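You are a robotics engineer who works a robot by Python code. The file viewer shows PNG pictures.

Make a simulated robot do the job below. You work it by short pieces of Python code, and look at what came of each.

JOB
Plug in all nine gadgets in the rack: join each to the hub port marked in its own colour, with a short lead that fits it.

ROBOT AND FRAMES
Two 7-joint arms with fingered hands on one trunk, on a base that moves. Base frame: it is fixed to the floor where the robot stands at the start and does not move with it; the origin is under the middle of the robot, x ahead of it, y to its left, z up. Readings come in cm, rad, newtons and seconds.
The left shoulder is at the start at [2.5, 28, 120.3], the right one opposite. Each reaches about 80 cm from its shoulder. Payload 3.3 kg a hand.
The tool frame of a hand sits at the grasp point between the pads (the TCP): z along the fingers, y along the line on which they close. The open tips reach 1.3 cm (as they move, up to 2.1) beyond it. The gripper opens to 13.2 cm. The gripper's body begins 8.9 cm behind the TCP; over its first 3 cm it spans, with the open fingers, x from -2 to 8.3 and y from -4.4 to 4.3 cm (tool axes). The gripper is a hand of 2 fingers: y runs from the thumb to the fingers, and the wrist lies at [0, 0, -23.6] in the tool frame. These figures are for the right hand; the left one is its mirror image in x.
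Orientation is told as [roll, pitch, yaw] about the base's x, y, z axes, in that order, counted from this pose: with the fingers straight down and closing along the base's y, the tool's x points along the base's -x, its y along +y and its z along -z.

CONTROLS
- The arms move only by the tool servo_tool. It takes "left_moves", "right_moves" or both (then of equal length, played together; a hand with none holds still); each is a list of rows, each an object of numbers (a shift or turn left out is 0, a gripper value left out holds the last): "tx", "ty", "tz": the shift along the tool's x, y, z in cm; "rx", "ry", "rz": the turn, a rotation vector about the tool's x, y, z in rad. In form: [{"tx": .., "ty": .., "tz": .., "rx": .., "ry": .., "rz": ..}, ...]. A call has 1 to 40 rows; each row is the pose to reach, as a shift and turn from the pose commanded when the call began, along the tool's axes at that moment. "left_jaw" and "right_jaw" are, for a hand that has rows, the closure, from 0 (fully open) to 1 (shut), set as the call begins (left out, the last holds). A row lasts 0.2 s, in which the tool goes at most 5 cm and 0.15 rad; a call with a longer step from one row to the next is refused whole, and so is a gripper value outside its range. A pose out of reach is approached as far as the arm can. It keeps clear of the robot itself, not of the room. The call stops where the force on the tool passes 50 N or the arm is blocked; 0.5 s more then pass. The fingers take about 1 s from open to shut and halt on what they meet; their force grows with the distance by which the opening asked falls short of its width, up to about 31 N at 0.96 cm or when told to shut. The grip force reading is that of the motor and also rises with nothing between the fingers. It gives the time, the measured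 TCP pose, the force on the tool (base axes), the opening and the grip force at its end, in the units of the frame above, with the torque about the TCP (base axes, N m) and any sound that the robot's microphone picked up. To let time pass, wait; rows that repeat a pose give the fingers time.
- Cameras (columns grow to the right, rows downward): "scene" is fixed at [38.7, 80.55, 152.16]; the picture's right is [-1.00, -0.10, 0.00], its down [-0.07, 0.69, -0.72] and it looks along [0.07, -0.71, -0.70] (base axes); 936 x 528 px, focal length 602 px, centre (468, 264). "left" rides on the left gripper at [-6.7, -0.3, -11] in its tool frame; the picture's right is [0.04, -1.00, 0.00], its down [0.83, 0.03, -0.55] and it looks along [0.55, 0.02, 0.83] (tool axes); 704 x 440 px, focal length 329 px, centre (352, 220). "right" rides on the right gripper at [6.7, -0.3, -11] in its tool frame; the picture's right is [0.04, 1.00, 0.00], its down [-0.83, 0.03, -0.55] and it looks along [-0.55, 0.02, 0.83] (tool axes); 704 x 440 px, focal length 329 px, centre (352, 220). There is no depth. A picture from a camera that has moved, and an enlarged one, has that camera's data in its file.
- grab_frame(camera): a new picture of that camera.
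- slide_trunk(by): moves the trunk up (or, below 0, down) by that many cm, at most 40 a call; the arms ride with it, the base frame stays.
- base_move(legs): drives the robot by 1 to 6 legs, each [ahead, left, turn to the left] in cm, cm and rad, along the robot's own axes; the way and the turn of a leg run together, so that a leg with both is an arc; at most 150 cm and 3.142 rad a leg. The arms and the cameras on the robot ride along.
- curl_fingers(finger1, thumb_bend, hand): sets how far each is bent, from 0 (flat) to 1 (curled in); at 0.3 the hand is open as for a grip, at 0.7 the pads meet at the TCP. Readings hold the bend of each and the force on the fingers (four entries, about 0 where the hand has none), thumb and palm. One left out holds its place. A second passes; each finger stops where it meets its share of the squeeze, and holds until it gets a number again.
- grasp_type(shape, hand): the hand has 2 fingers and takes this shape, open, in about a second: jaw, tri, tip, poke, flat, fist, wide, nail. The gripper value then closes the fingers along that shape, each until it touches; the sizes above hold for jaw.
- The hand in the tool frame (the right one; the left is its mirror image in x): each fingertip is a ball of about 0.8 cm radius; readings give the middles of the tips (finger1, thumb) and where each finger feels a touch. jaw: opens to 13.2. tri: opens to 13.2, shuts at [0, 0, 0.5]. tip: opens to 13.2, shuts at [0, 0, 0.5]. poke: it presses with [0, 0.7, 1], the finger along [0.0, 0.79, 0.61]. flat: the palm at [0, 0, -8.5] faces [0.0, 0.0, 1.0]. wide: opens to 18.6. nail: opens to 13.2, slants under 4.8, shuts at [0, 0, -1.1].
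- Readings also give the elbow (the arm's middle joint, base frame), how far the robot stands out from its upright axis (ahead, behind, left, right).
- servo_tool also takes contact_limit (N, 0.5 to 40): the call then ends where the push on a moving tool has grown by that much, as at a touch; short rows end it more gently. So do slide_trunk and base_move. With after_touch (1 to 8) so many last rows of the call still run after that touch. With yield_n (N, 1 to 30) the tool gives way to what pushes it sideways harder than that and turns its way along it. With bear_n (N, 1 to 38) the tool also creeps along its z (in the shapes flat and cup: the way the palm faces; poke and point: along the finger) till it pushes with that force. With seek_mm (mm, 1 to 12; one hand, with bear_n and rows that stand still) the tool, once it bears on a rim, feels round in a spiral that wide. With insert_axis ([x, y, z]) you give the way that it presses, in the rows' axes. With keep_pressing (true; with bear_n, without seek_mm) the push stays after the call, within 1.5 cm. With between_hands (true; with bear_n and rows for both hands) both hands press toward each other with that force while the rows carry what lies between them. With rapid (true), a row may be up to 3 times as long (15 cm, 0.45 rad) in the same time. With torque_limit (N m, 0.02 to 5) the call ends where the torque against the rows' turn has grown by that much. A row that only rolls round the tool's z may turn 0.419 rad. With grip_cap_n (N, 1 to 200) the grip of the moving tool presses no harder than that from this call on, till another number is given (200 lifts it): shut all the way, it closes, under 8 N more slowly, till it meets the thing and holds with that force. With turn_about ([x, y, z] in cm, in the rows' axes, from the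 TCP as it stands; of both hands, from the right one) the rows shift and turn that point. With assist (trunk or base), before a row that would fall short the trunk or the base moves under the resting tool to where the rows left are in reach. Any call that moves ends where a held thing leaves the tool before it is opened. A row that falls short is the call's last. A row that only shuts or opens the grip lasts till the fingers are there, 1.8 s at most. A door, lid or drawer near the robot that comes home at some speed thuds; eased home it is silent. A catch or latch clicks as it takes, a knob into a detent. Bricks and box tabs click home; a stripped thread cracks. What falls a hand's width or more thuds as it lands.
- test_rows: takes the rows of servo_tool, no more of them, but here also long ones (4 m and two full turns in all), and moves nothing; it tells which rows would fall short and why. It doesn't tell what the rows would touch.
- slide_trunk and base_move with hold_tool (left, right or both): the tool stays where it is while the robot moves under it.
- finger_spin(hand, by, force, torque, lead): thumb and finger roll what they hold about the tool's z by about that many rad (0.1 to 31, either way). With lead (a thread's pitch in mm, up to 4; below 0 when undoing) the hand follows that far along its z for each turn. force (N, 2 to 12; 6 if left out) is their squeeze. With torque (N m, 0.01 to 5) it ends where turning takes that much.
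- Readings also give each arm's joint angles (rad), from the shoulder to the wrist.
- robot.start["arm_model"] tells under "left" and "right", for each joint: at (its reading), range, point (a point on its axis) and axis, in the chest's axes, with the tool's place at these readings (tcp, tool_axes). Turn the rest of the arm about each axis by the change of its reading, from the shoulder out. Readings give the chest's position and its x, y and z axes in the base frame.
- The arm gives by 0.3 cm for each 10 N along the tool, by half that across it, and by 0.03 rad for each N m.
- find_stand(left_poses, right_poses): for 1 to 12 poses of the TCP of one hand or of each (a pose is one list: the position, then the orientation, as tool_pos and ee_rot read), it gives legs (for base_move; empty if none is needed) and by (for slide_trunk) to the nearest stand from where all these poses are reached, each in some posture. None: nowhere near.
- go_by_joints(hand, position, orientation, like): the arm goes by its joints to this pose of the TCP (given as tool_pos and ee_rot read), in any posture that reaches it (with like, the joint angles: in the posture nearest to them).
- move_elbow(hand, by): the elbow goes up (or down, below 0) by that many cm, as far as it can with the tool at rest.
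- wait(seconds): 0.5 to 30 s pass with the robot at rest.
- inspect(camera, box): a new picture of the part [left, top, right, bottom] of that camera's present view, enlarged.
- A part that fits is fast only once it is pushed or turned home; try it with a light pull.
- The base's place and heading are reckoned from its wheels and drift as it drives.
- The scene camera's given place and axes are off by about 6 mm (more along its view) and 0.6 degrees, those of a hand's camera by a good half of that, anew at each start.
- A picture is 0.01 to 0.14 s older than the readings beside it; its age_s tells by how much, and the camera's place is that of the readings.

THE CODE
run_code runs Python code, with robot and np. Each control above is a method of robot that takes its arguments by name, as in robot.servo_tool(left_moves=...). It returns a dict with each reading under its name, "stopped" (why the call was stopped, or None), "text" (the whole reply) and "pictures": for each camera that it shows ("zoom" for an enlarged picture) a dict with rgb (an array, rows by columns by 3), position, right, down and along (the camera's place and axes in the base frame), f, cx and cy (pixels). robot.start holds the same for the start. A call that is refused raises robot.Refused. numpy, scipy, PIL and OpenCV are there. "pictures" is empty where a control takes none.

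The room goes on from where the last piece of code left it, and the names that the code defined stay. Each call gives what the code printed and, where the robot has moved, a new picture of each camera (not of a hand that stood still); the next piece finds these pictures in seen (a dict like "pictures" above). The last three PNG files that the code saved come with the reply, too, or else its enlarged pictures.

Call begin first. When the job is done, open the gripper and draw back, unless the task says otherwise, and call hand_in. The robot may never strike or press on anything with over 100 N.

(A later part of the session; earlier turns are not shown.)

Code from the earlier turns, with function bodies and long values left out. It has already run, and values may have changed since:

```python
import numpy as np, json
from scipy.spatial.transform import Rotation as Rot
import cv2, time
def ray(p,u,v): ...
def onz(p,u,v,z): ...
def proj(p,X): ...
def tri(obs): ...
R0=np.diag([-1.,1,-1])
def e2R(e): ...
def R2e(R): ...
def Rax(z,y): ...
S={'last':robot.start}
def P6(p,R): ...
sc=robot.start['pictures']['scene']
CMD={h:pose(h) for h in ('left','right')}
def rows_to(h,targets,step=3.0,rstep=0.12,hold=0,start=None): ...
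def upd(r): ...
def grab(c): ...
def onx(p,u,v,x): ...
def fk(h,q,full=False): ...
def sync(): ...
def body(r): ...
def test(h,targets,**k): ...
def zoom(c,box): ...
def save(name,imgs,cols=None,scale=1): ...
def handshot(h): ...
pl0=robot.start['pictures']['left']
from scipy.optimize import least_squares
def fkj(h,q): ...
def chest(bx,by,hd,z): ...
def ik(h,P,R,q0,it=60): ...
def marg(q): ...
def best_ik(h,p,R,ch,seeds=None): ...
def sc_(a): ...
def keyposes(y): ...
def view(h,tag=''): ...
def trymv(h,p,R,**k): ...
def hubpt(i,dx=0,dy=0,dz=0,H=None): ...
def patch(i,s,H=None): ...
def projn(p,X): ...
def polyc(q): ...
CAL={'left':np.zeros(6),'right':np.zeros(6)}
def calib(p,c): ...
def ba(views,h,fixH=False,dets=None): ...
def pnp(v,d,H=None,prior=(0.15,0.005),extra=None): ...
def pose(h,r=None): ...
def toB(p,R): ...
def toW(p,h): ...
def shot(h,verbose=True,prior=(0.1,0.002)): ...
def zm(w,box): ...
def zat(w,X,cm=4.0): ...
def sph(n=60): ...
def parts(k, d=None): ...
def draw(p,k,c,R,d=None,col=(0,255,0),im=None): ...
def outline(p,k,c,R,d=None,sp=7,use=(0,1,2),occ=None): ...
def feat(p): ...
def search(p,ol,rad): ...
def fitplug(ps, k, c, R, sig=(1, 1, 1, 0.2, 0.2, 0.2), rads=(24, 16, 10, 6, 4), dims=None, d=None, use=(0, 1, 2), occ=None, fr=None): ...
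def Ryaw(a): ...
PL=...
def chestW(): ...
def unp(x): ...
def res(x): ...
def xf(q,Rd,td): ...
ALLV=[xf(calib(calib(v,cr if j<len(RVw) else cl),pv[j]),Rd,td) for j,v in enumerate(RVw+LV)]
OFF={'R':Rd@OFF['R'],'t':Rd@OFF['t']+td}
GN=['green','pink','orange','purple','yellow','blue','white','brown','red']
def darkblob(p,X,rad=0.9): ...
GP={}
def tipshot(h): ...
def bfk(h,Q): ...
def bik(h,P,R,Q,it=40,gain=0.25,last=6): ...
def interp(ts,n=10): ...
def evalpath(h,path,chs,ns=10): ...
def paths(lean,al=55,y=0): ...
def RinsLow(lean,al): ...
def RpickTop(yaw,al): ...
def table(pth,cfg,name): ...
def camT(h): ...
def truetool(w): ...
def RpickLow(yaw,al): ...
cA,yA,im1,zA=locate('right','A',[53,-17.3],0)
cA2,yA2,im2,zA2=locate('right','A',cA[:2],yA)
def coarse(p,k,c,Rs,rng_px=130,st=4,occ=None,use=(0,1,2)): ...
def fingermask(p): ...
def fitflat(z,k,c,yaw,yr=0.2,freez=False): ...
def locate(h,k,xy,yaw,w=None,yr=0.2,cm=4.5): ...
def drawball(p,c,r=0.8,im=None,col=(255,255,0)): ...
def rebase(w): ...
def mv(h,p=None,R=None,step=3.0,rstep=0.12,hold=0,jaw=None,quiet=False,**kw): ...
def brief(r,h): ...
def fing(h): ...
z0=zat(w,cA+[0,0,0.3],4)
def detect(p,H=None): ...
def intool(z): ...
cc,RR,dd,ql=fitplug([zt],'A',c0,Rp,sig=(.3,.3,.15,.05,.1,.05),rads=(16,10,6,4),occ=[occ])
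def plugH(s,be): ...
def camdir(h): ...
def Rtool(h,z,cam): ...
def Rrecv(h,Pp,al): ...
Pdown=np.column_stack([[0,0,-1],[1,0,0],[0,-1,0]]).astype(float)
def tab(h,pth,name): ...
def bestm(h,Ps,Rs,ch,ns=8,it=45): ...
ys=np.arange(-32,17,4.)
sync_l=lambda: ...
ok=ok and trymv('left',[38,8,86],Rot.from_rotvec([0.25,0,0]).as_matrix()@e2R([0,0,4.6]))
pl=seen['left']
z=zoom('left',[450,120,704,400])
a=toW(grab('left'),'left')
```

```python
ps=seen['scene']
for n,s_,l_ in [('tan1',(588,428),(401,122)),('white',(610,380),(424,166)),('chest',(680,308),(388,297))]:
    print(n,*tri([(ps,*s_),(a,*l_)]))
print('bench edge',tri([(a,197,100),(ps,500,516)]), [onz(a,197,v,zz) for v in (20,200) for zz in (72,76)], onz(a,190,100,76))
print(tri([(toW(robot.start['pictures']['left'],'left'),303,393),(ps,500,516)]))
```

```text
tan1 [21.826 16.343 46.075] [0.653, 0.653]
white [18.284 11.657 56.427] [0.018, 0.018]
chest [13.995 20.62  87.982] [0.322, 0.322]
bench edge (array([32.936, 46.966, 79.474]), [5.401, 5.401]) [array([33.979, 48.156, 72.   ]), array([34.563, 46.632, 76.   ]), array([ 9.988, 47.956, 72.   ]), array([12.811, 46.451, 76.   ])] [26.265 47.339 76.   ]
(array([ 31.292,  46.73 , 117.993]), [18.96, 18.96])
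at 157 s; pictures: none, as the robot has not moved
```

```python
def baseW():
    b=S['last']['robot x, y, heading'];p=OFF['R']@np.array([b[0],b[1],0])+OFF['t'];return np.array([p[0],p[1],b[2]+np.arctan2(OFF['R'][1,0],OFF['R'][0,0])])
def reloc(hs=('left','right')):
    global OFF
    vs=[toW(grab(h),h) for h in hs];b=baseW();cen=np.array([b[0],b[1],0])
    def T(x):
        Rd=Ryaw(x[2]);return Rd,cen-Rd@cen+np.array([x[0],x[1],0])
    best=(-1,)
    for g in [(0,0),(.6,0),(-.6,0),(0,.7),(0,-.7),(.6,.7),(.6,-.7),(-.6,.7),(-.6,-.7)]:
        ds=[detect(xf(v,*T([*g,0]))) for v in vs];n=sum(map(len,ds))
        if n>best[0]:best=(n,g,ds)
        if g==(0,0) and n>=6:break
    x=np.r_[best[1],0,np.zeros(6*len(vs))];ds=best[2]
    if best[0]<2: print('reloc: too few marks');sync();return
    for it in range(2):
        def res(x):
            o=[]
            for j,(v,d) in enumerate(zip(vs,ds)):
                q=calib(xf(v,*T(x)),x[3+6*j:9+6*j])
                for i,s,uv in d:o+=list((polyc(projn(q,patch(i,s)))[0]-uv)/0.15)
            pv=x[3:].reshape(-1,6);return np.r_[o,x[:2]/0.8,x[2]/0.01,(pv[:,:3]/.07).ravel(),(pv[:,3:]/.0015).ravel()]
        s=least_squares(res,x,loss='soft_l1',f_scale=2,x_scale='jac');x=s.x;n=sum(map(len,ds));rms=s.fun[:2*n].std()*0.15
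        ds=[detect(xf(v,*T(x))) for v in vs]
    Rd,td=T(x);OFF={'R':Rd@OFF['R'],'t':Rd@OFF['t']+td};sync();print('reloc n',n,'d',x[:3],'rms',round(rms,2),'base',baseW())
def goto(x,y,hd=0.0,hold=None,loc=('left','right')):
    b=baseW();d=Ryaw(-b[2])@np.array([x-b[0],y-b[1],0]);kw={'hold_tool':hold} if hold else {}
    r=upd(robot.base_move(legs=[[float(d[0]),float(d[1]),float(hd-b[2])]],**kw))
    if r['stopped']:print('!! base',r['stopped'])
    print('base',baseW());upd(robot.wait(seconds=0.5));sync()
    if loc:reloc(loc)
    return r
mv('right',[53,-16,81],R0,step=1.0)
r=goto(10.5,-15,0,hold='right',loc=('right',));brief(S['last'],'right');fing('right')
```

```text
r [ 52.99 -15.93  80.84] [-0.003  0.005 -0.   ] F [-0.1, -0.2, 0.5] M [-0.01, 0.02, -0.02] gap 1.19 gf 5.3 q [ 1.91  0.15 -2.08  1.34 -1.18  0.38  1.19]
base [ 10.175 -14.537   0.004]
reloc n 4 d [ 0.163 -0.1   -0.004] rms 0.8 base [ 10.339 -14.627  -0.   ]
r [ 52.94 -15.97  80.95] [ 0.004  0.    -0.001] F [0.6, 1.5, 0.0] M [0.02, -0.02, -0.03] gap 1.19 gf 5.0 q [ 1.86 -0.27 -2.    1.05 -1.24  0.43  1.35]
  tips [[-0.01, 1.28, -1.02], [-0.02, -1.53, -1.2]] ff [3.7, 0.1, 0.1, 0.1, 3.7, 0.0] touch [[0.05, 0.74, -1.15], [-0.04, -0.83, -0.96]] bend [0.72, 0.56]
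at 163 s; pictures: scene, right, left
```

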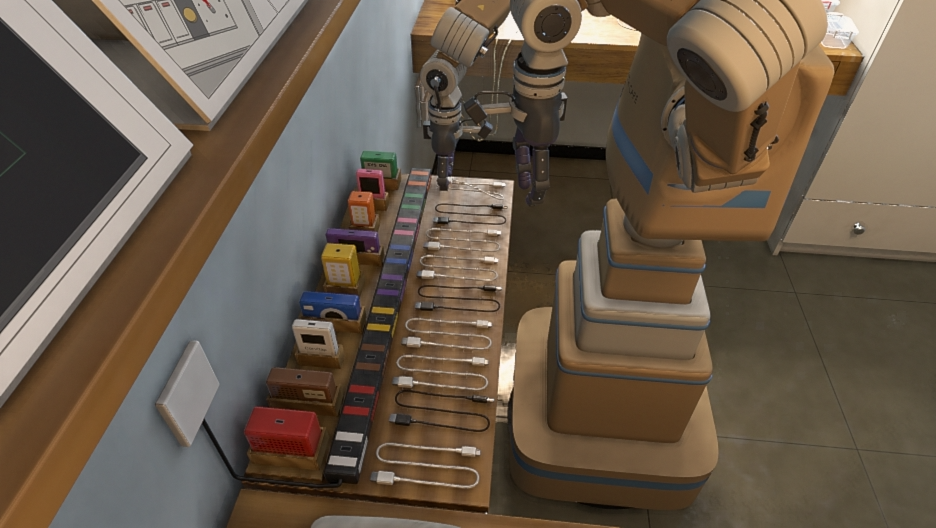

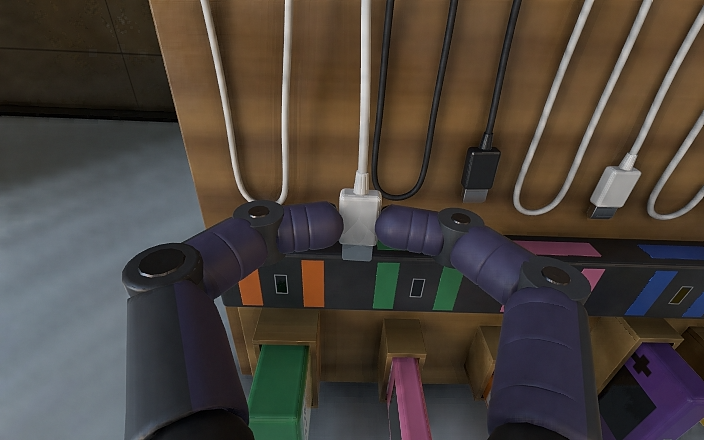

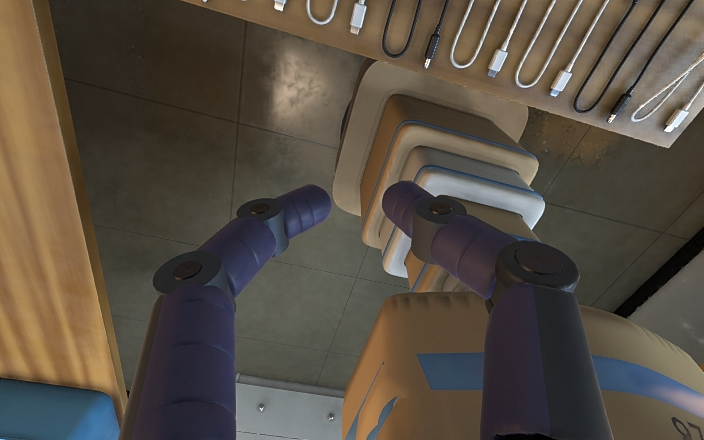

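```python
def samp(im,P): return cv2.remap(im,(P[...,0]-.5).astype(np.float32),(P[...,1]-.5).astype(np.float32),cv2.INTER_LINEAR,borderMode=cv2.BORDER_REPLICATE)
REF={}
for v in ALLV:
    for i,s,uv in detect(v):
        c=v['rgb'][int(uv[1]),int(uv[0])].astype(float);REF.setdefault(i,[]).append(c/np.linalg.norm(c))
REF={i:np.median(c,0) for i,c in REF.items()}
def hubedges(p,rad):
    im=p['rgb'].astype(np.float32);Hh,W=im.shape[:2];Xs=[];Ns=[];Ts=[];ids=[]
    for i in range(9):
        for s in (-1,1):
            X=patch(i,s)
            if ((X-p['position'])@p['along']).min()<3: continue
            q=projn(p,X);c,A=polyc(q)
            if A<50: continue
            P=projn(p,[hubpt(i,a,s*1.8+b) for a in np.linspace(-1.5,1.5,9) for b in (-.35,0,.35)]);ok=(P[:,0]>1)&(P[:,0]<W-1)&(P[:,1]>1)&(P[:,1]<Hh-1)
            if ok.sum()<6: continue
            cs=samp(im,P[ok][None])[0];nn=np.linalg.norm(cs,axis=1)+1e-6;good=np.linalg.norm(cs/nn[:,None]-REF[i],axis=1)<0.13
            Pb=projn(p,[hubpt(i,a,s*b) for a in (-1.4,-.7,0,.7,1.4) for b in (0.8,3.0)]);bs=samp(im,Pb[None])[0];bn=np.linalg.norm(bs,axis=1)
            bg=np.median(bs[bn<=np.percentile(bn,65)],0);good&=np.linalg.norm(cs-bg,axis=1)>(25 if i!=8 else 70)
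            if good.sum()<5: continue
            col=np.median(cs[good],0);d=col-bg;dn=np.linalg.norm(d)
            for e in range(4):
                a,b=X[e],X[(e+1)%4];m=8 if e%2==0 else 3;tt=(np.arange(m)+.9)/(m+.8);Xe=a+(b-a)*tt[:,None];uv=projn(p,Xe)
                ed=q[(e+1)%4]-q[e];n=np.array([ed[1],-ed[0]])/np.linalg.norm(ed);n*=np.sign(n@(uv.mean(0)-c))
                ss=np.arange(-rad-2.5,rad+2.6,.5);pr=samp(im,uv[:,None]+ss[None,:,None]*n)
                t=((pr-bg)@d)/dn**2;rs=np.linalg.norm(pr-bg-t[...,None]*d,axis=2)/dn
                for j in range(m):
                    if not(4<uv[j,0]<W-4 and 4<uv[j,1]<Hh-4):continue
                    ks=[k for k in range(5,len(ss)-5) if t[j,k]>=.5>t[j,k+1] and abs(t[j,k-3]-1)<.25 and abs(t[j,k+4])<.2 and rs[j,k-3]<.22 and rs[j,k+4]<.14]
                    if not ks: continue
                    k=min(ks,key=lambda k:abs(ss[k]));mid=(t[j,k-3]+t[j,k+4])/2
                    o=ss[k]+.5*np.clip((t[j,k]-mid)/(t[j,k]-t[j,k+1]),-.5,1.5)
                    Xs.append(Xe[j]);Ns.append(n);Ts.append(uv[j]+o*n);ids.append(2*i+(s>0))
    return np.array(Xs),np.array(Ns),np.array(Ts),ids
def epnp(v,prior=(0.08,0.0015),rads=(7,3)):
    x=np.zeros(6);n=0;rms=0
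    for rad in rads:
        X,N,T,ids=hubedges(calib(v,x),rad)
        if len(X)<12: return x*0,0,0
        f=lambda x:np.r_[((projn(calib(v,x),X)-T)*N).sum(1)/0.5,x[:3]/prior[0],x[3:]/prior[1]]
        s=least_squares(f,x,loss='cauchy',f_scale=1.0 if rad<5 else 4,x_scale=[.1]*3+[.002]*3);x=s.x;n=len(X);rms=np.median(np.abs(s.fun[:n]))*0.5*1.48
    return x,n,rms
def shot(h,verbose=True):
    v=toW(grab(h),h);x,n,rms=epnp(v)
    if verbose:print(f'pnp[{h[0]}] n',n,'dx',x[:3].round(2),'mrad',(x[3:]*1000).round(1),'rms',round(rms,2))
    w=calib(v,x);w['corr']=x;w['tool']=pose(h);w['n']=n;return w
def reloc(hs=('left','right')):
    global OFF
    vs=[toW(grab(h),h) for h in hs];b=baseW();cen=np.array([b[0],b[1],0])
    def T(x):
        Rd=Ryaw(x[2]);return Rd,cen-Rd@cen+np.array([x[0],x[1],0])
    best=(-1,)
    for g in [(0,0),(.6,0),(-.6,0),(0,.6),(0,-.6),(.6,.6),(.6,-.6),(-.6,.6),(-.6,-.6),(0,1.2),(0,-1.2)]:
        n=sum(len(hubedges(xf(v,*T([*g,0])),6)[0]) for v in vs)
        if n>best[0]*1.1:best=(n,g)
    if best[0]<30: print('reloc: too few marks');sync();return
    x=np.r_[best[1],0,np.zeros(6*len(vs))]
    for rad in (8,5,3):
        ds=[hubedges(calib(xf(v,*T(x)),x[3+6*j:9+6*j]),rad) for j,v in enumerate(vs)]
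        def res(x):
            o=[((projn(calib(xf(v,*T(x)),x[3+6*j:9+6*j]),d[0])-d[2])*d[1]).sum(1)/0.5 for j,(v,d) in enumerate(zip(vs,ds)) if len(d[0])]
            pv=x[3:].reshape(-1,6);return np.r_[np.concatenate(o),x[:2]/1.0,x[2]/0.01,(pv[:,:3]/.06).ravel(),(pv[:,3:]/.0012).ravel()]
        s=least_squares(res,x,loss='cauchy',f_scale=1.5 if rad<5 else 4,x_scale='jac');x=s.x;n=sum(len(d[0]) for d in ds);rms=np.median(np.abs(s.fun[:n]))*.74
    Rd,td=T(x);OFF={'R':Rd@OFF['R'],'t':Rd@OFF['t']+td};sync();print('reloc n',n,'d',x[:3],'rms',round(rms,2),'base',baseW())
for v in ALLV[2:12:2]: print(epnp(v))
t0=time.time();reloc(('right',));w=shot('right');print(time.time()-t0)
```

```text
(array([ 0.003,  0.006,  0.005,  0.   ,  0.   , -0.   ]), 175, np.float64(0.15802670532537091))
(array([-0.038,  0.007,  0.016,  0.   ,  0.001, -0.   ]), 220, np.float64(0.16695123515135363))
(array([-0.006,  0.003,  0.007,  0.   ,  0.   , -0.   ]), 180, np.float64(0.12497311405666058))
(array([-0.013, -0.004, -0.005, -0.   , -0.   ,  0.   ]), 139, np.float64(0.19602585201240433))
(array([ 0.003, -0.015, -0.009, -0.   , -0.   , -0.   ]), 199, np.float64(0.15626298333993413))
reloc n 101 d [ 0.039 -0.165  0.003] rms 0.13 base [ 10.378 -14.791   0.003]
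pnp[r] n 101 dx [-0.   -0.02  0.04] mrad [ 0.5 -0.1 -0.1] rms 0.13
2.9501757621765137
at 163 s; pictures: none, as the robot has not moved
```

```python
def trymv(h,p,R,**k):
    t=robot.test_rows(**{h+'_moves':rows_to(h,[(p,R)],step=5,rstep=0.15)})['text']
    if 'short' in t: print('NO',np.round(p,1),t[:330]);return False
    mv(h,p,R,**k);return True
def via(h,ts,**k):
    t=robot.test_rows(**{h+'_moves':rows_to(h,ts,step=8,rstep=0.25)})['text']
    if 'short' in t: print('NO',t[:330]);return False
    for j,(p,R) in enumerate(ts):
        r=mv(h,p,R,**{**k,'quiet':k.get('quiet',False) or j<len(ts)-1})
        if r['stopped'] or 'out of reach' in r['text']: return False
    return True
def Rv(cam=(-1,0,0),h='right'): return Rtool(h,[0,0,-1],cam)
def handframe(s,be,yaw,pit): return Ryaw(s*yaw)@Rot.from_rotvec([0,pit,0]).as_matrix()@plugH(s,be)
INH={'right':(cc,RR)}
Pp=handframe(-1,45,-0.35,0.15);Hp=np.array([52,-15,86.])
ct,Rt_=INH['right'];Rk=Pp@Rt_.T;pk=Hp-Rk@ct
print(R2e(Rk))
ok=via('right',[(pk,Rk)],step=2,rstep=0.1);fing('right')
AL=25
Rr=Rrecv('left',Pp,AL);pin=Hp-0.25*Pp[:,0];pr_=pin-0.5*Rr[:,2]
if ok: via('left',[([42,8,102],e2R([0,0,1.8])),([45,0,97],e2R([0,0,3.1])),(pr_-7*Rr[:,2],Rr)],jaw=0.75,grip_cap_n=200)
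```

```text
[-0.221  0.756 -1.357]
r [ 51.9  -14.56  85.11] [-0.223  0.756 -1.359] F [-0.3, -0.1, -0.1] M [0.0, 0.02, 0.01] gap 1.18 gf 5.1 q [ 1.6   0.09 -1.61  0.9  -1.25  0.74  2.19]
  tips [[-0.01, 1.28, -1.02], [-0.02, -1.53, -1.2]] ff [3.7, 0.1, 0.0, 0.1, 3.5, 0.0] touch [[-0.02, 0.72, -1.15], [-0.06, -0.75, -0.97]] bend [0.72, 0.56]
NO left hand would fall short: row 15, 16, 17 (row 15: joint 3, 7 at its end (1 is at the shoulder); short by 0.3 cm and 0.785 rad; another posture of the arm reaches the last pose; with assist the robot looks for a place from which the rows are in reach)
left fingertips at the last pose, as now bent (base frame): [[48.7, -12.3, 92
at 167 s; pictures: scene, right
```

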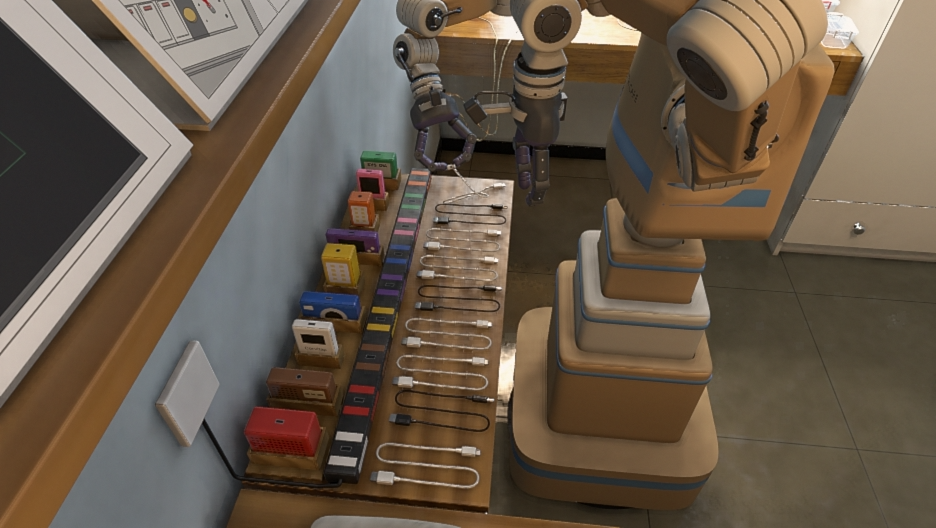

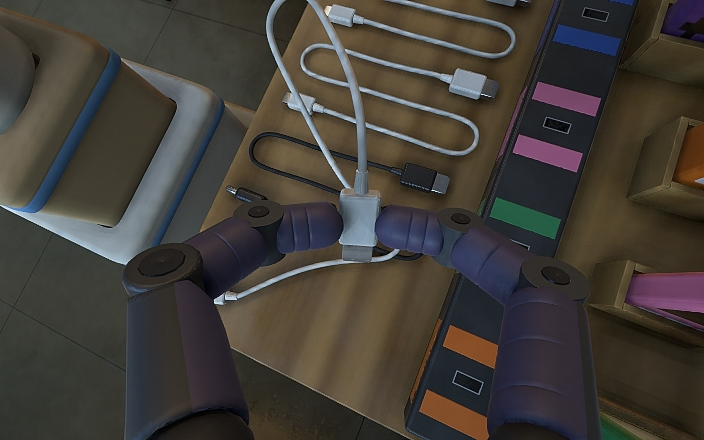

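```python
def rows_to(h,targets,step=3.0,rstep=0.12,hold=0,start=None):
    p0,Rr0=start or CMD[h]; rows=[];pp,RR=p0,Rr0;last=np.zeros(3)
    for p,R in targets:
        p=np.array(p,float)
        rv=Rot.from_matrix(RR.T@R).as_rotvec()
        n=max(1,int(np.ceil(max(np.linalg.norm(p-pp)/step,np.linalg.norm(rv)/rstep)-1e-9)))
        for i in range(1,n+1):
            pi=pp+(p-pp)*i/n;Ri=RR@Rot.from_rotvec(rv*i/n).as_matrix()
            t=Rr0.T@(pi-p0);r=Rot.from_matrix(Rr0.T@Ri).as_rotvec();a=np.linalg.norm(r)
            if a>1e-6:
                r2=r*(a-2*np.pi)/a
                if np.linalg.norm(r2-last)<np.linalg.norm(r-last):r=r2
            last=r
            rows.append(dict(zip(['tx','ty','tz','rx','ry','rz'],[float(x) for x in list(t)+list(r)])))
        pp,RR=p,R
    rows+= [rows[-1]]*hold
    return rows
def scz(X,cm=16):
    c=proj(sc,X);d=(np.array(X)-sc['position'])@sc['along'];hh=cm/2*sc['f']/d;hw=hh*936/528
    return zoom('scene',[max(0,c[0]-hw),max(0,c[1]-hh),min(936,c[0]+hw),min(528,c[1]+hh)])
s0=scz([50,-15,82],20)
ok=via('left',[([42,8,102],e2R([0,0,1.8])),([45,0,97],e2R([0,0,3.1])),(pr_-9*Rr[:,2],Rr)],jaw=0.75,grip_cap_n=200)
save('a',[s0,scz([50,-15,84],20)],2,0.8)
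```

```text
l [ 47.02 -10.25  92.71] [ 0.791  0.16  -2.482] F [-0.6, -1.5, -0.2] M [-0.04, 0.0, 0.02] gap 3.09 gf 0.1 q [ 2.09  0.38 -1.82  2.49 -0.99 -0.57  2.64]
at 174 s; pictures: scene, left, a.png
```

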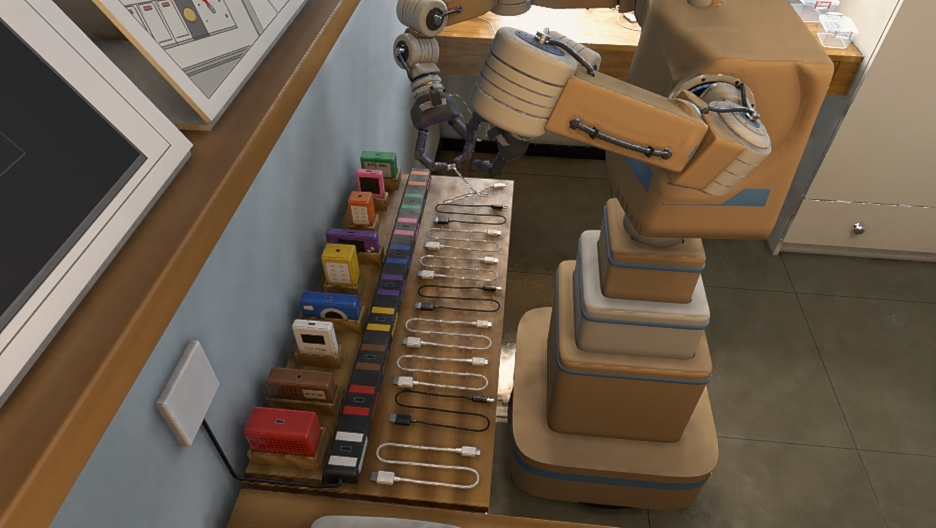

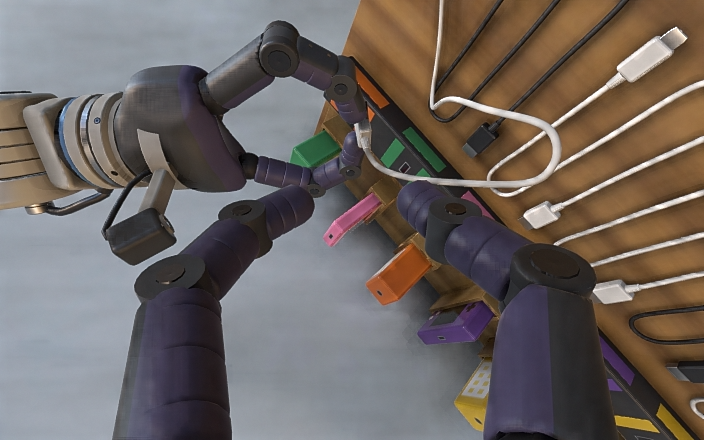

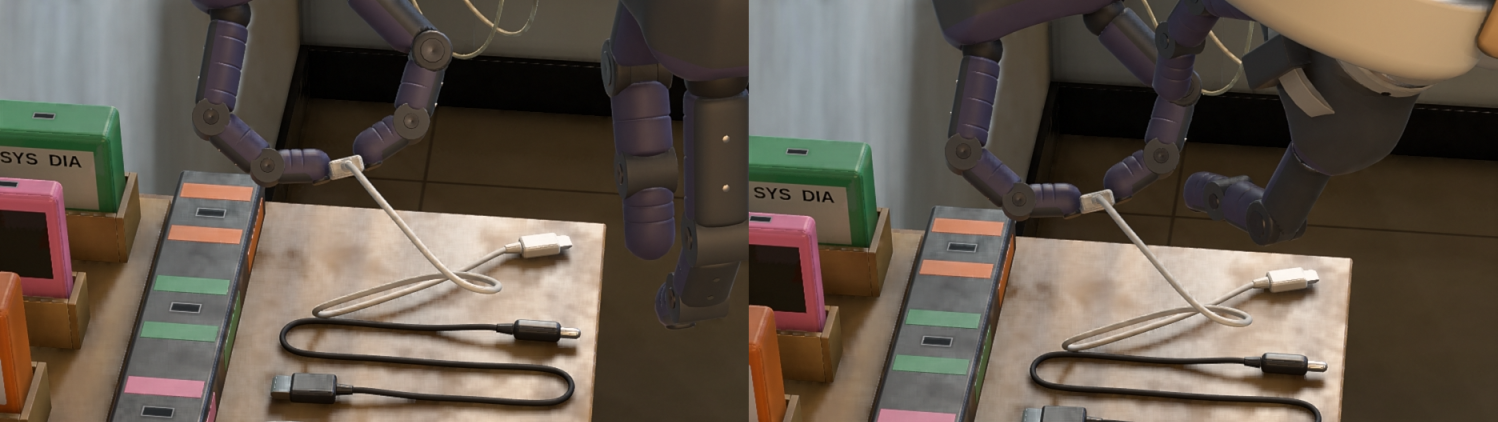

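```python
def inhand(w,k,guess,sig=(.2,.2,.15,.06,.1,.06),rads=(14,9,6,4)):
    pt,Rt=truetool(w);c=pt+Rt@guess[0];R=Rt@guess[1];z=zat(w,c,4.2);occ=fingermask(z)
    cc,RR,dd,ql=fitplug([z],k,c,R,sig=sig,rads=rads,occ=[occ],fr=Rt)
    return cc,RR,ql,z,occ
wr=shot('right');wl=shot('left');rebase(wl);rebase(wr)
c1,R1,q1,zr,occr=inhand(wr,'A',INH['right'])
pt,Rt=truetool(wr);print('in right',Rt.T@(c1-pt),Rot.from_matrix(INH['right'][1].T@Rt.T@R1).as_rotvec(),q1)
zl=zat(wl,c1,4.2);occl=fingermask(zl)
c2,R2,_,q2=fitplug([zr,zl],'A',c1,R1,sig=(.2,.2,.2,.06,.1,.06),rads=(14,9,6,4),occ=[occr,occl]);print(c1,c2,Rot.from_matrix(R1.T@R2).as_rotvec(),q2)
save('a',[draw(zr,'A',c2,R2),draw(zl,'A',c2,R2,im=draw(zl,'A',c1,R1,col=(255,0,0)))])
```

```text
pnp[r] n 117 dx [-0.02 -0.06  0.05] mrad [1.9 0.  0.4] rms 0.12
pnp[l] n 36 dx [-0.02  0.04 -0.1 ] mrad [-0.4  0.   1.8] rms 0.16
rebase [ 0.022 -0.234  0.092] [-0.002 -0.003 -0.   ]
rebase [0.011 0.042 0.041] [-0.     0.003 -0.002]
in right [ 0.162 -0.013 -0.962] [ 0.004 -0.078  0.005] 0.9099099099099099
[ 52.009 -14.969  86.001] [ 51.999 -14.958  85.95 ] [ 0.015 -0.007 -0.002] 0.9441340782122905
at 174 s; pictures: a.png
```

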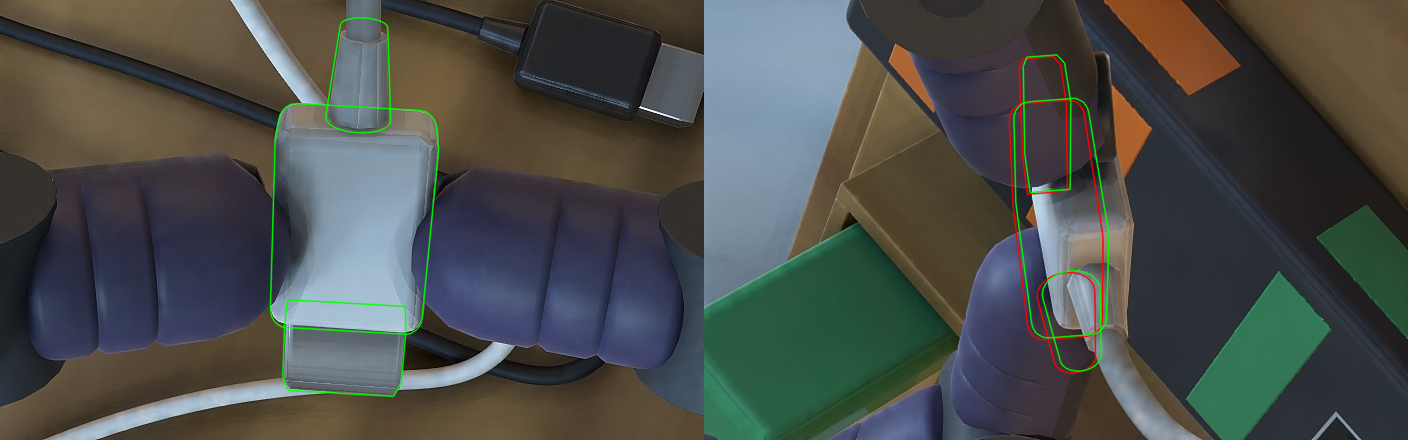

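```python
o=fitplug([zA,zA2,z0],'A',np.array([53.75,-17.47,76.555]),np.eye(3),sig=(.1,.1,.1,.002,.002,.03),dims='LWTlwt',rads=(8,5,4),fr=np.eye(3),occ=[fingermask(x) for x in (zA,zA2,z0)]);print(o[0],{a:round(float(b),3) for a,b in o[2].items()},o[3])
uv,Rb,s_=coarse(zl,'A',c1,[R1],50,2,occ=occl,use=(0,2));print(uv-proj(zl,c1),s_)
d=(c1-zl['position'])@zl['along'];c3=c1+(zl['right']*(uv-proj(zl,c1))[0]+zl['down']*(uv-proj(zl,c1))[1])*d/zl['f']
c4,R4,_,q4=fitplug([zl],'A',c3,R1,sig=(.1,.1,.2,.04,.08,.04),rads=(8,5,4),occ=[occl],use=(0,2));print(R1.T@(c3-c1),R1.T@(c4-c1),Rot.from_matrix(R1.T@R4).as_rotvec(),q4)
save('a',[draw(zl,'A',c4,R4)])
```

```text
[ 53.76  -17.469  76.52 ] {'L': 2.183, 'W': 1.554, 'T': 0.761, 'l': 0.87, 'w': 1.214, 't': 0.411} 0.9794117647058823
[26. 10.] 0.026236126
[-0.114  0.064 -0.265] [ 0.009 -0.057 -0.27 ] [ 0.04  -0.032  0.013] 1.0
at 174 s; pictures: a.png
```

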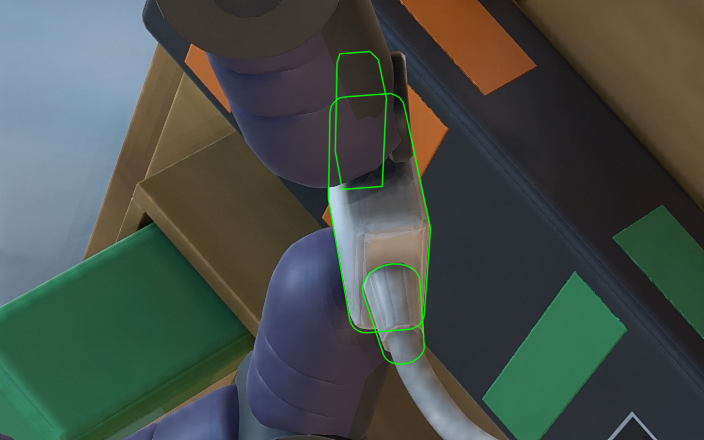

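```python
PL['A']=dict(L=2.2,W=1.55,T=0.78,l=0.86,w=1.21,t=0.44)
# scene camera calibration from the start picture
def cdet(p):
    im=p['rgb'].astype(float);out=[]
    for n in GN:
        u=darkblob(p,GP[n],1.5)
        if u is not None: out.append((GP[n],u))
    return out
scw=dict(sc)
obs=[(z1s,X,uv) for z1s in [dict(position=sc['position'],right=sc['right'],down=sc['down'],along=sc['along'],f=1588.6,cx=634.3,cy=327.4)] for X,uv in
 [(hubpt(0),(503,100)),(hubpt(1),(487,161)),(hubpt(2),(470,228)),(hubpt(3),(450,300)),(hubpt(4),(428,381)),(hubpt(5),(404,471)),(GP['green'],(396,39)),(GP['pink'],(373,82)),(GP['orange'],(349,148)),(GP['purple'],(326,244)),(GP['yellow'],(291,292)),(GP['blue'],(266,417)),(GP['white'],(222,486))]]
zb=zoom('scene',[230,330,520,520]);obs+=[(zb,X,uv) for X,uv in [(hubpt(6),(455,75)),(hubpt(7),(423,194)),(hubpt(8),(386,330)),(GP['brown'],(256,130)),(GP['red'],(202,254))]]
f=lambda x:np.r_[np.concatenate([proj(calib(p,x),X)-np.array(uv)-.5 for p,X,uv in obs]),x[:3]/0.8,x[3:]/0.012]
s=least_squares(f,np.zeros(6));CAL['scene']=s.x;print(s.x,s.fun[:-6].std())
sc=calib(sc,CAL['scene'])
def scz(X,cm=16):
    c=proj(sc,X);d=(np.array(X)-sc['position'])@sc['along'];hh=cm/2*sc['f']/d;hw=hh*936/528
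    cx=np.clip(c[0],hw,936-hw);cy=np.clip(c[1],hh,528-hh)
    return calib(zoom('scene',[cx-hw,cy-hh,cx+hw,cy+hh]),CAL['scene'])
def tricurve(pa,A,pb,B):
    B=np.array(B,float);Bd=np.vstack([np.linspace(a,b,20) for a,b in zip(B[:-1],B[1:])]);out=[];j0=0
    for u in A:
        e=np.array([tri([(pa,*u),(pb,*b)])[1][0] for b in Bd[j0:]]);loc=[j for j in range(len(e)) if e[j]<0.15 and e[j]<=e[max(j-1,0)] and e[j]<=e[min(j+1,len(e)-1)]]
        j=j0+(loc[0] if loc else e.argmin());j0=j;out.append(np.r_[tri([(pa,*u),(pb,*Bd[j])])[0],e[j-j0 if False else 0]*0])
    return np.array(out)[:,:3]
sz=scz([50,-15,84],20)
cb=tricurve(wl,[(372,160),(390,172),(420,180),(460,184),(500,185),(535,180),(556,155),(545,124),(500,113)],wr,[(361,170),(360,110),(348,70),(330,30),(312,0)])
cb2=tricurve(wl,[(372,160),(390,172),(420,180),(460,184),(500,185),(535,180)],sz,[(440,252),(480,305),(530,365),(570,396),(605,404),(626,398)])
print(((cb-c4)@R4).round(1));print(((cb2-c4)@R4).round(1));print(R4.T@Rr[:,2])
```

```text
[-0.525 -0.904 -0.655 -0.    -0.001 -0.005] 0.4653758316605059
[[-2.8 -0.  -0.2]
 [-3.7 -0.1 -1. ]
 [-4.9 -0.6 -2.4]
 [-6.2 -1.5 -4. ]
 [-7.  -2.3 -5.5]
 [-7.1 -2.5 -7. ]
 [-6.8 -3.  -8. ]
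 [-6.3 -3.4 -7.4]
 [-5.9 -3.4 -5.4]]
[[-2.8 -0.2 -0.7]
 [-3.8 -0.1 -1.2]
 [-5.  -0.6 -2.5]
 [-6.  -1.2 -4.2]
 [-6.8 -1.9 -5.7]
 [-7.3 -2.8 -6.9]]
[ 0.907  0.405 -0.116]
at 174 s; pictures: 272_zoom.png, 273_zoom.png
```

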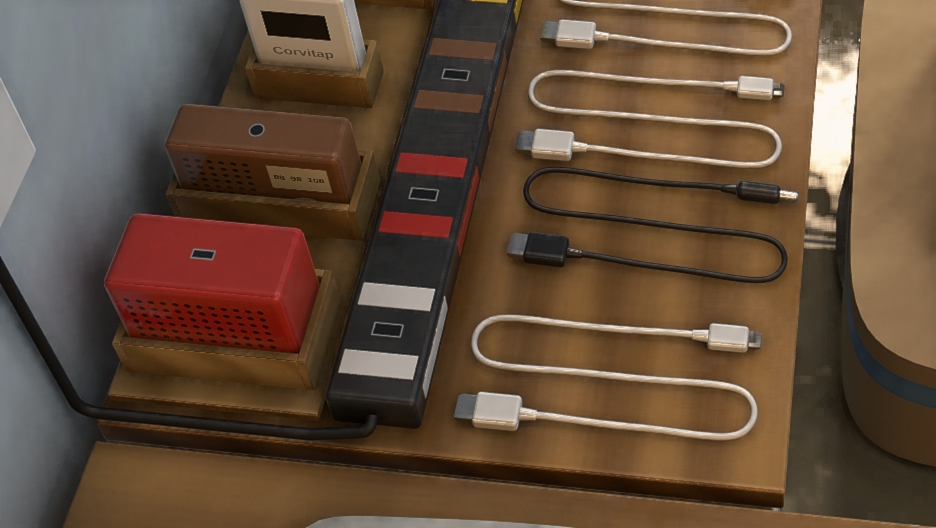

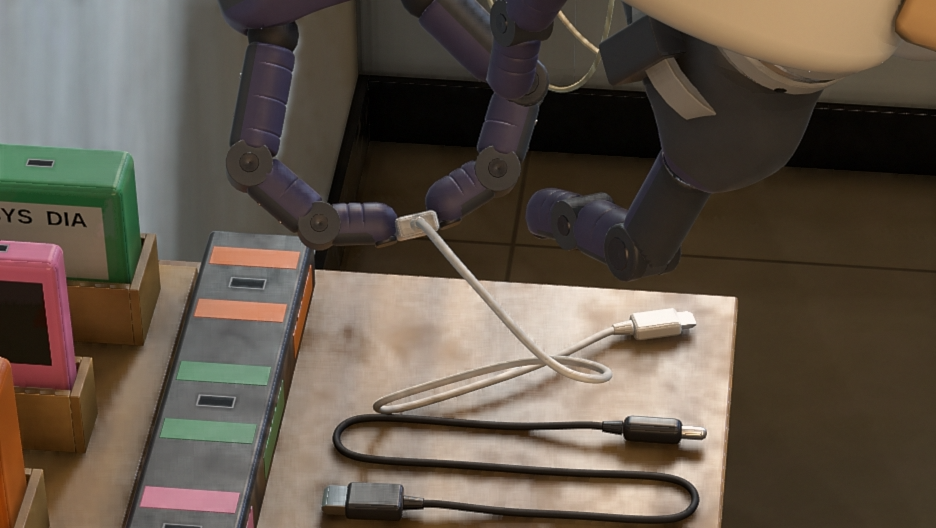

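```python
AL=28
def recvpose(h,c,R,b,al=None):
    Rr=Rrecv(h,R,al or AL);return c+b*R[:,0]-0.5*Rr[:,2],Rr
Rm=Rot.from_matrix([R1,R4]).mean().as_matrix()
pr_,Rr=recvpose('left',c4,Rm,-0.3)
side=Rr[:,0]*camdir('left')
via('left',[(pr_-6*Rr[:,2]+0.8*side,Rr),(pr_-2.2*Rr[:,2]+0.5*side,Rr)],step=1.0,hold=1);fing('right')
wl=shot('left');rebase(wl);zl=zat(wl,c4,5);save('a',[draw(zl,'A',c4,R4),scz(c4,12)],2,0.85)
```

```text
l [ 49.89 -13.38  87.39] [ 0.892  0.188 -2.421] F [0.6, 0.4, -0.7] M [0.0, 0.03, 0.01] gap 3.09 gf 0.0 q [ 1.83  0.29 -1.91  2.33 -0.88 -0.91  2.44]
  tips [[-0.01, 1.28, -1.02], [-0.02, -1.53, -1.2]] ff [3.7, 0.0, 0.0, 0.0, 3.6, 0.0] touch [[-0.03, 0.7, -1.14], [-0.05, -0.85, -1.0]] bend [0.72, 0.56]
pnp[l] n 47 dx [-0.02 -0.07 -0.04] mrad [ 0.5 -0.3 -0.1] rms 0.19
rebase [ 0.027  0.13  -0.084] [-0.    -0.002 -0.002]
at 177 s; pictures: scene, left, a.png
```

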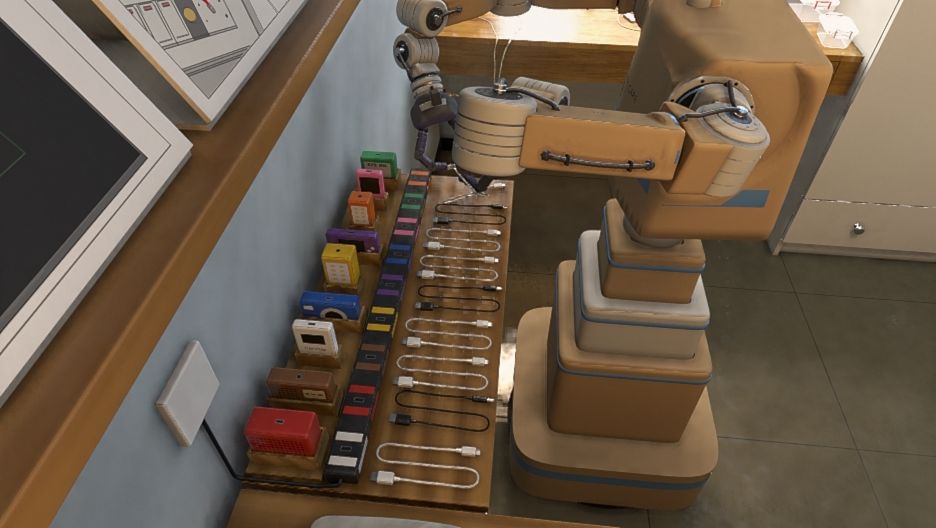

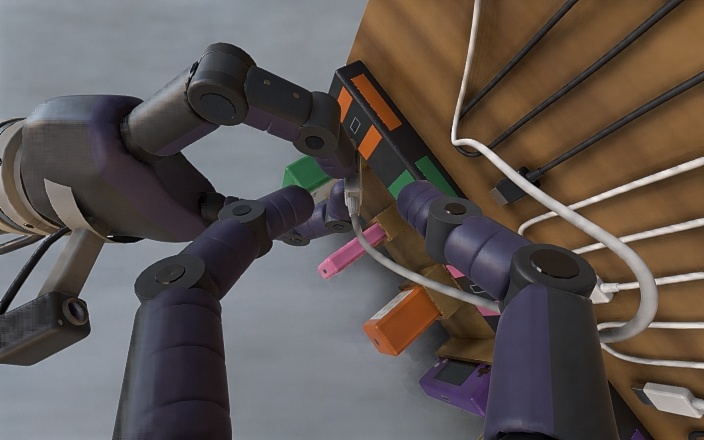

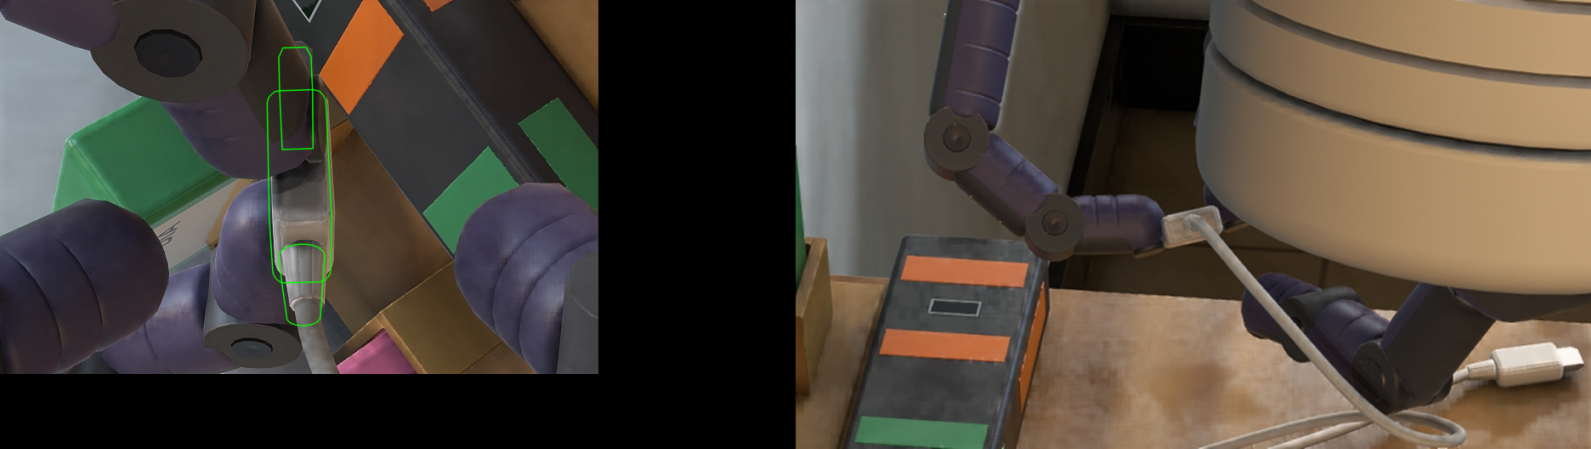

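```python
r=mv('left',pr_,Rr,step=0.5,hold=1,contact_limit=2.5);fing('left');fing('right')
wl=shot('left');pt,Rt=truetool(wl);print('err',Rm.T@(pt-pr_))
za=zat(wl,c4,4);wr=shot('right');zb=zat(wr,c4,4)
r=mv('left',jaw=0.9,hold=3);fing('left');fing('right')
zc=zat(wl,c4,4);zd=zat(wr,c4,4)
save('a',[draw(za,'A',c4,R4),draw(zb,'A',c4,R4),zc,zd],2,0.85)
```

```text
l [ 51.41 -14.34  86.12] [ 0.892  0.187 -2.421] F [0.5, 1.0, 1.0] M [-0.02, 0.03, -0.02] gap 3.09 gf 0.0 q [ 1.75  0.31 -1.9   2.23 -0.78 -0.89  2.26]
  tips [[0.0, 2.56, 0.51], [0.03, -2.53, 0.48]] ff [0.0, 0.1, 0.0, 0.0, 0.0, 0.0] touch None bend [0.6, 0.61]
  tips [[-0.01, 1.28, -1.02], [-0.02, -1.53, -1.2]] ff [3.8, 0.0, 0.1, 0.0, 3.6, 0.0] touch [[0.08, 0.73, -1.11], [0.05, -0.83, -1.06]] bend [0.72, 0.56]
pnp[l] n 43 dx [-0.06 -0.16 -0.01] mrad [ 0.3 -0.5  0.6] rms 0.18
err [ 0.023 -0.068 -0.012]
pnp[r] n 119 dx [-0.02 -0.07  0.05] mrad [ 2.2 -0.1  0.3] rms 0.13
l [ 51.39 -14.32  86.14] [ 0.892  0.188 -2.421] F [-1.1, 0.9, 0.3] M [0.02, 0.01, -0.01] gap 0.96 gf 1.3 q [ 1.75  0.31 -1.9   2.24 -0.78 -0.89  2.26]
  tips [[-0.01, 1.21, 0.49], [-0.02, -1.2, 0.37]] ff [0.0, 0.1, 0.0, 0.0, 0.6, 0.0] touch [[-0.24, 0.68, 0.47], [0.13, -0.38, 0.32]] bend [0.68, 0.67]
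  tips [[-0.01, 1.28, -1.02], [-0.05, -1.47, -1.15]] ff [3.8, 0.1, 0.0, 0.1, 3.7, 0.0] touch [[0.04, 0.68, -0.99], [-0.03, -0.79, -1.0]] bend [0.72, 0.56]
at 180 s; pictures: scene, left, a.png
```

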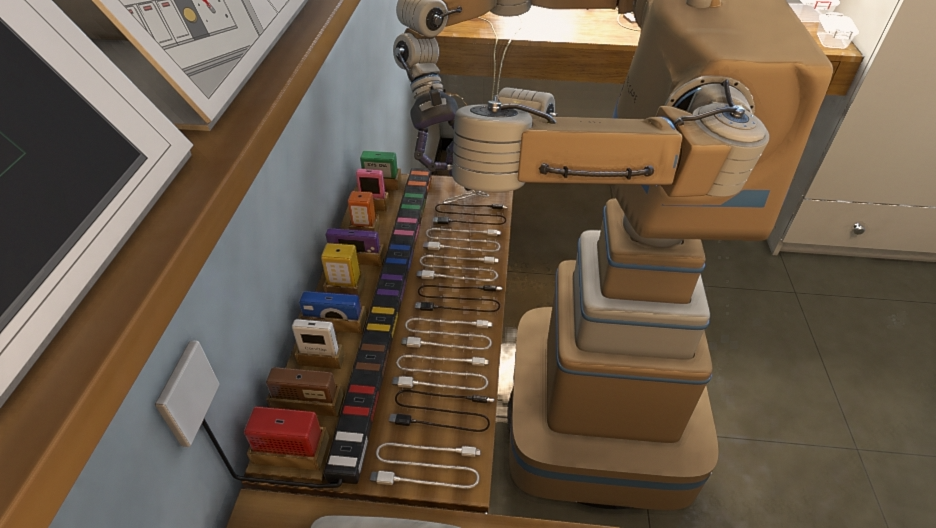

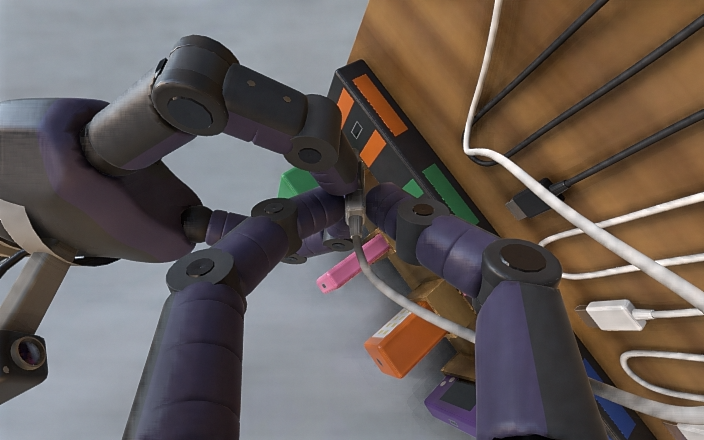

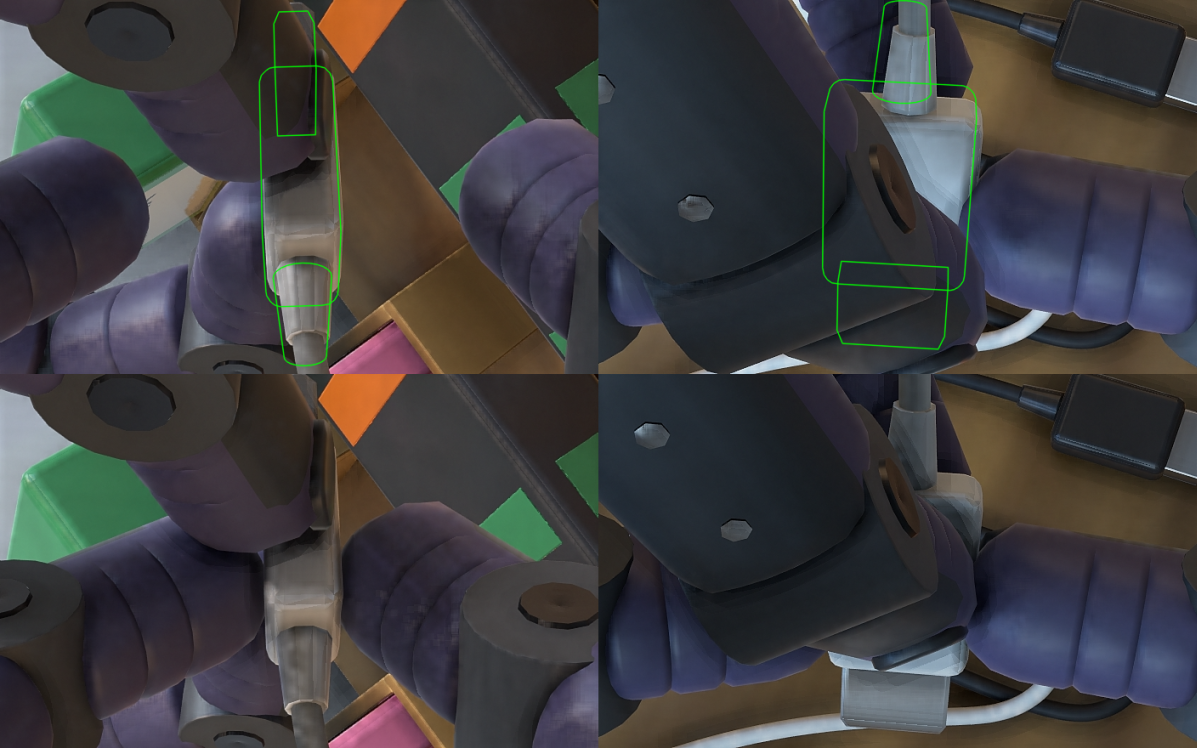

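```python
r=mv('left',jaw=1.0,hold=4);fing('left');fing('right')
r=mv('right',jaw=0.68,hold=4);fing('left');fing('right')
p,R=CMD['right']
mv('right',p+2.5*Rm[:,0]+1.5*Rm[:,2],R,step=1.0,quiet=True)
mv('right',p+4*Rm[:,0]+9*Rm[:,2],R,step=2.0);fing('left')
wl=shot('left');pt,Rt=truetool(wl);zl=zat(wl,c4,4.2);occ=fingermask(zl)
c5,R5,_,q5=fitplug([zl],'A',c4,Rm,sig=(.2,.2,.15,.06,.06,.1),rads=(14,9,6,4),occ=[occ]);print(Rm.T@(c5-c4),Rot.from_matrix(Rm.T@R5).as_rotvec(),q5)
INH['left']=(Rt.T@(c5-pt),Rt.T@R5);print(INH['left'])
save('a',[draw(zl,'A',c5,R5)])
```

```text
l [ 51.42 -14.35  86.13] [ 0.892  0.188 -2.421] F [0.0, 0.4, 0.7] M [-0.04, 0.0, -0.02] gap 0.87 gf 14.4 q [ 1.75  0.31 -1.9   2.23 -0.78 -0.89  2.26]
  tips [[0.02, 0.91, 0.37], [0.03, -0.99, 0.27]] ff [10.5, 0.1, 0.0, 0.1, 10.3, 0.1] touch [[0.01, 0.49, 0.39], [0.01, -0.4, 0.29]] bend [0.7, 0.68]
  tips [[-0.01, 1.28, -1.02], [-0.05, -1.47, -1.15]] ff [3.6, 0.0, 0.1, 0.0, 4.6, 0.0] touch [[0.08, 0.67, -1.07], [-0.01, -0.87, -1.01]] bend [0.72, 0.56]
r [ 51.8  -14.54  85.02] [-0.223  0.756 -1.359] F [0.2, -0.9, -0.5] M [0.02, -0.03, 0.04] gap 4.04 gf 0.1 q [ 1.6   0.1  -1.59  0.92 -1.25  0.73  2.2 ]
  tips [[-0.02, 0.93, 0.33], [0.03, -0.99, 0.27]] ff [10.6, 0.0, 0.1, 0.1, 10.7, 0.0] touch [[0.13, 0.43, 0.41], [-0.05, -0.39, 0.29]] bend [0.7, 0.68]
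  tips [[0.0, 2.89, -1.05], [-0.02, -3.04, -1.03]] ff [0.0, 0.0, 0.0, 0.0, 0.1, 0.0] touch None bend [0.61, 0.44]
r [ 55.27 -22.57  89.41] [-0.222  0.756 -1.359] F [0.3, 0.2, -0.2] M [0.0, -0.04, 0.0] gap 4.04 gf 0.1 q [ 1.8   0.14 -1.96  0.78 -1.24  1.15  2.05]
  tips [[-0.02, 0.93, 0.33], [0.03, -0.99, 0.27]] ff [10.6, 0.0, 0.0, 0.1, 10.7, 0.0] touch [[-0.05, 0.42, 0.34], [-0.04, -0.46, 0.34]] bend [0.7, 0.68]
pnp[l] n 44 dx [-0.06 -0.16  0.01] mrad [ 0.4 -0.5  0.3] rms 0.2
[ 0.043 -0.056 -0.01 ] [ 0.012  0.01  -0.031] 0.9397590361445783
(array([-0.133, -0.024,  0.763]), array([[-0.496,  0.868, -0.015],
       [-0.012,  0.011,  1.   ],
       [ 0.868,  0.496,  0.005]]))
at 187 s; pictures: scene, right, a.png
```

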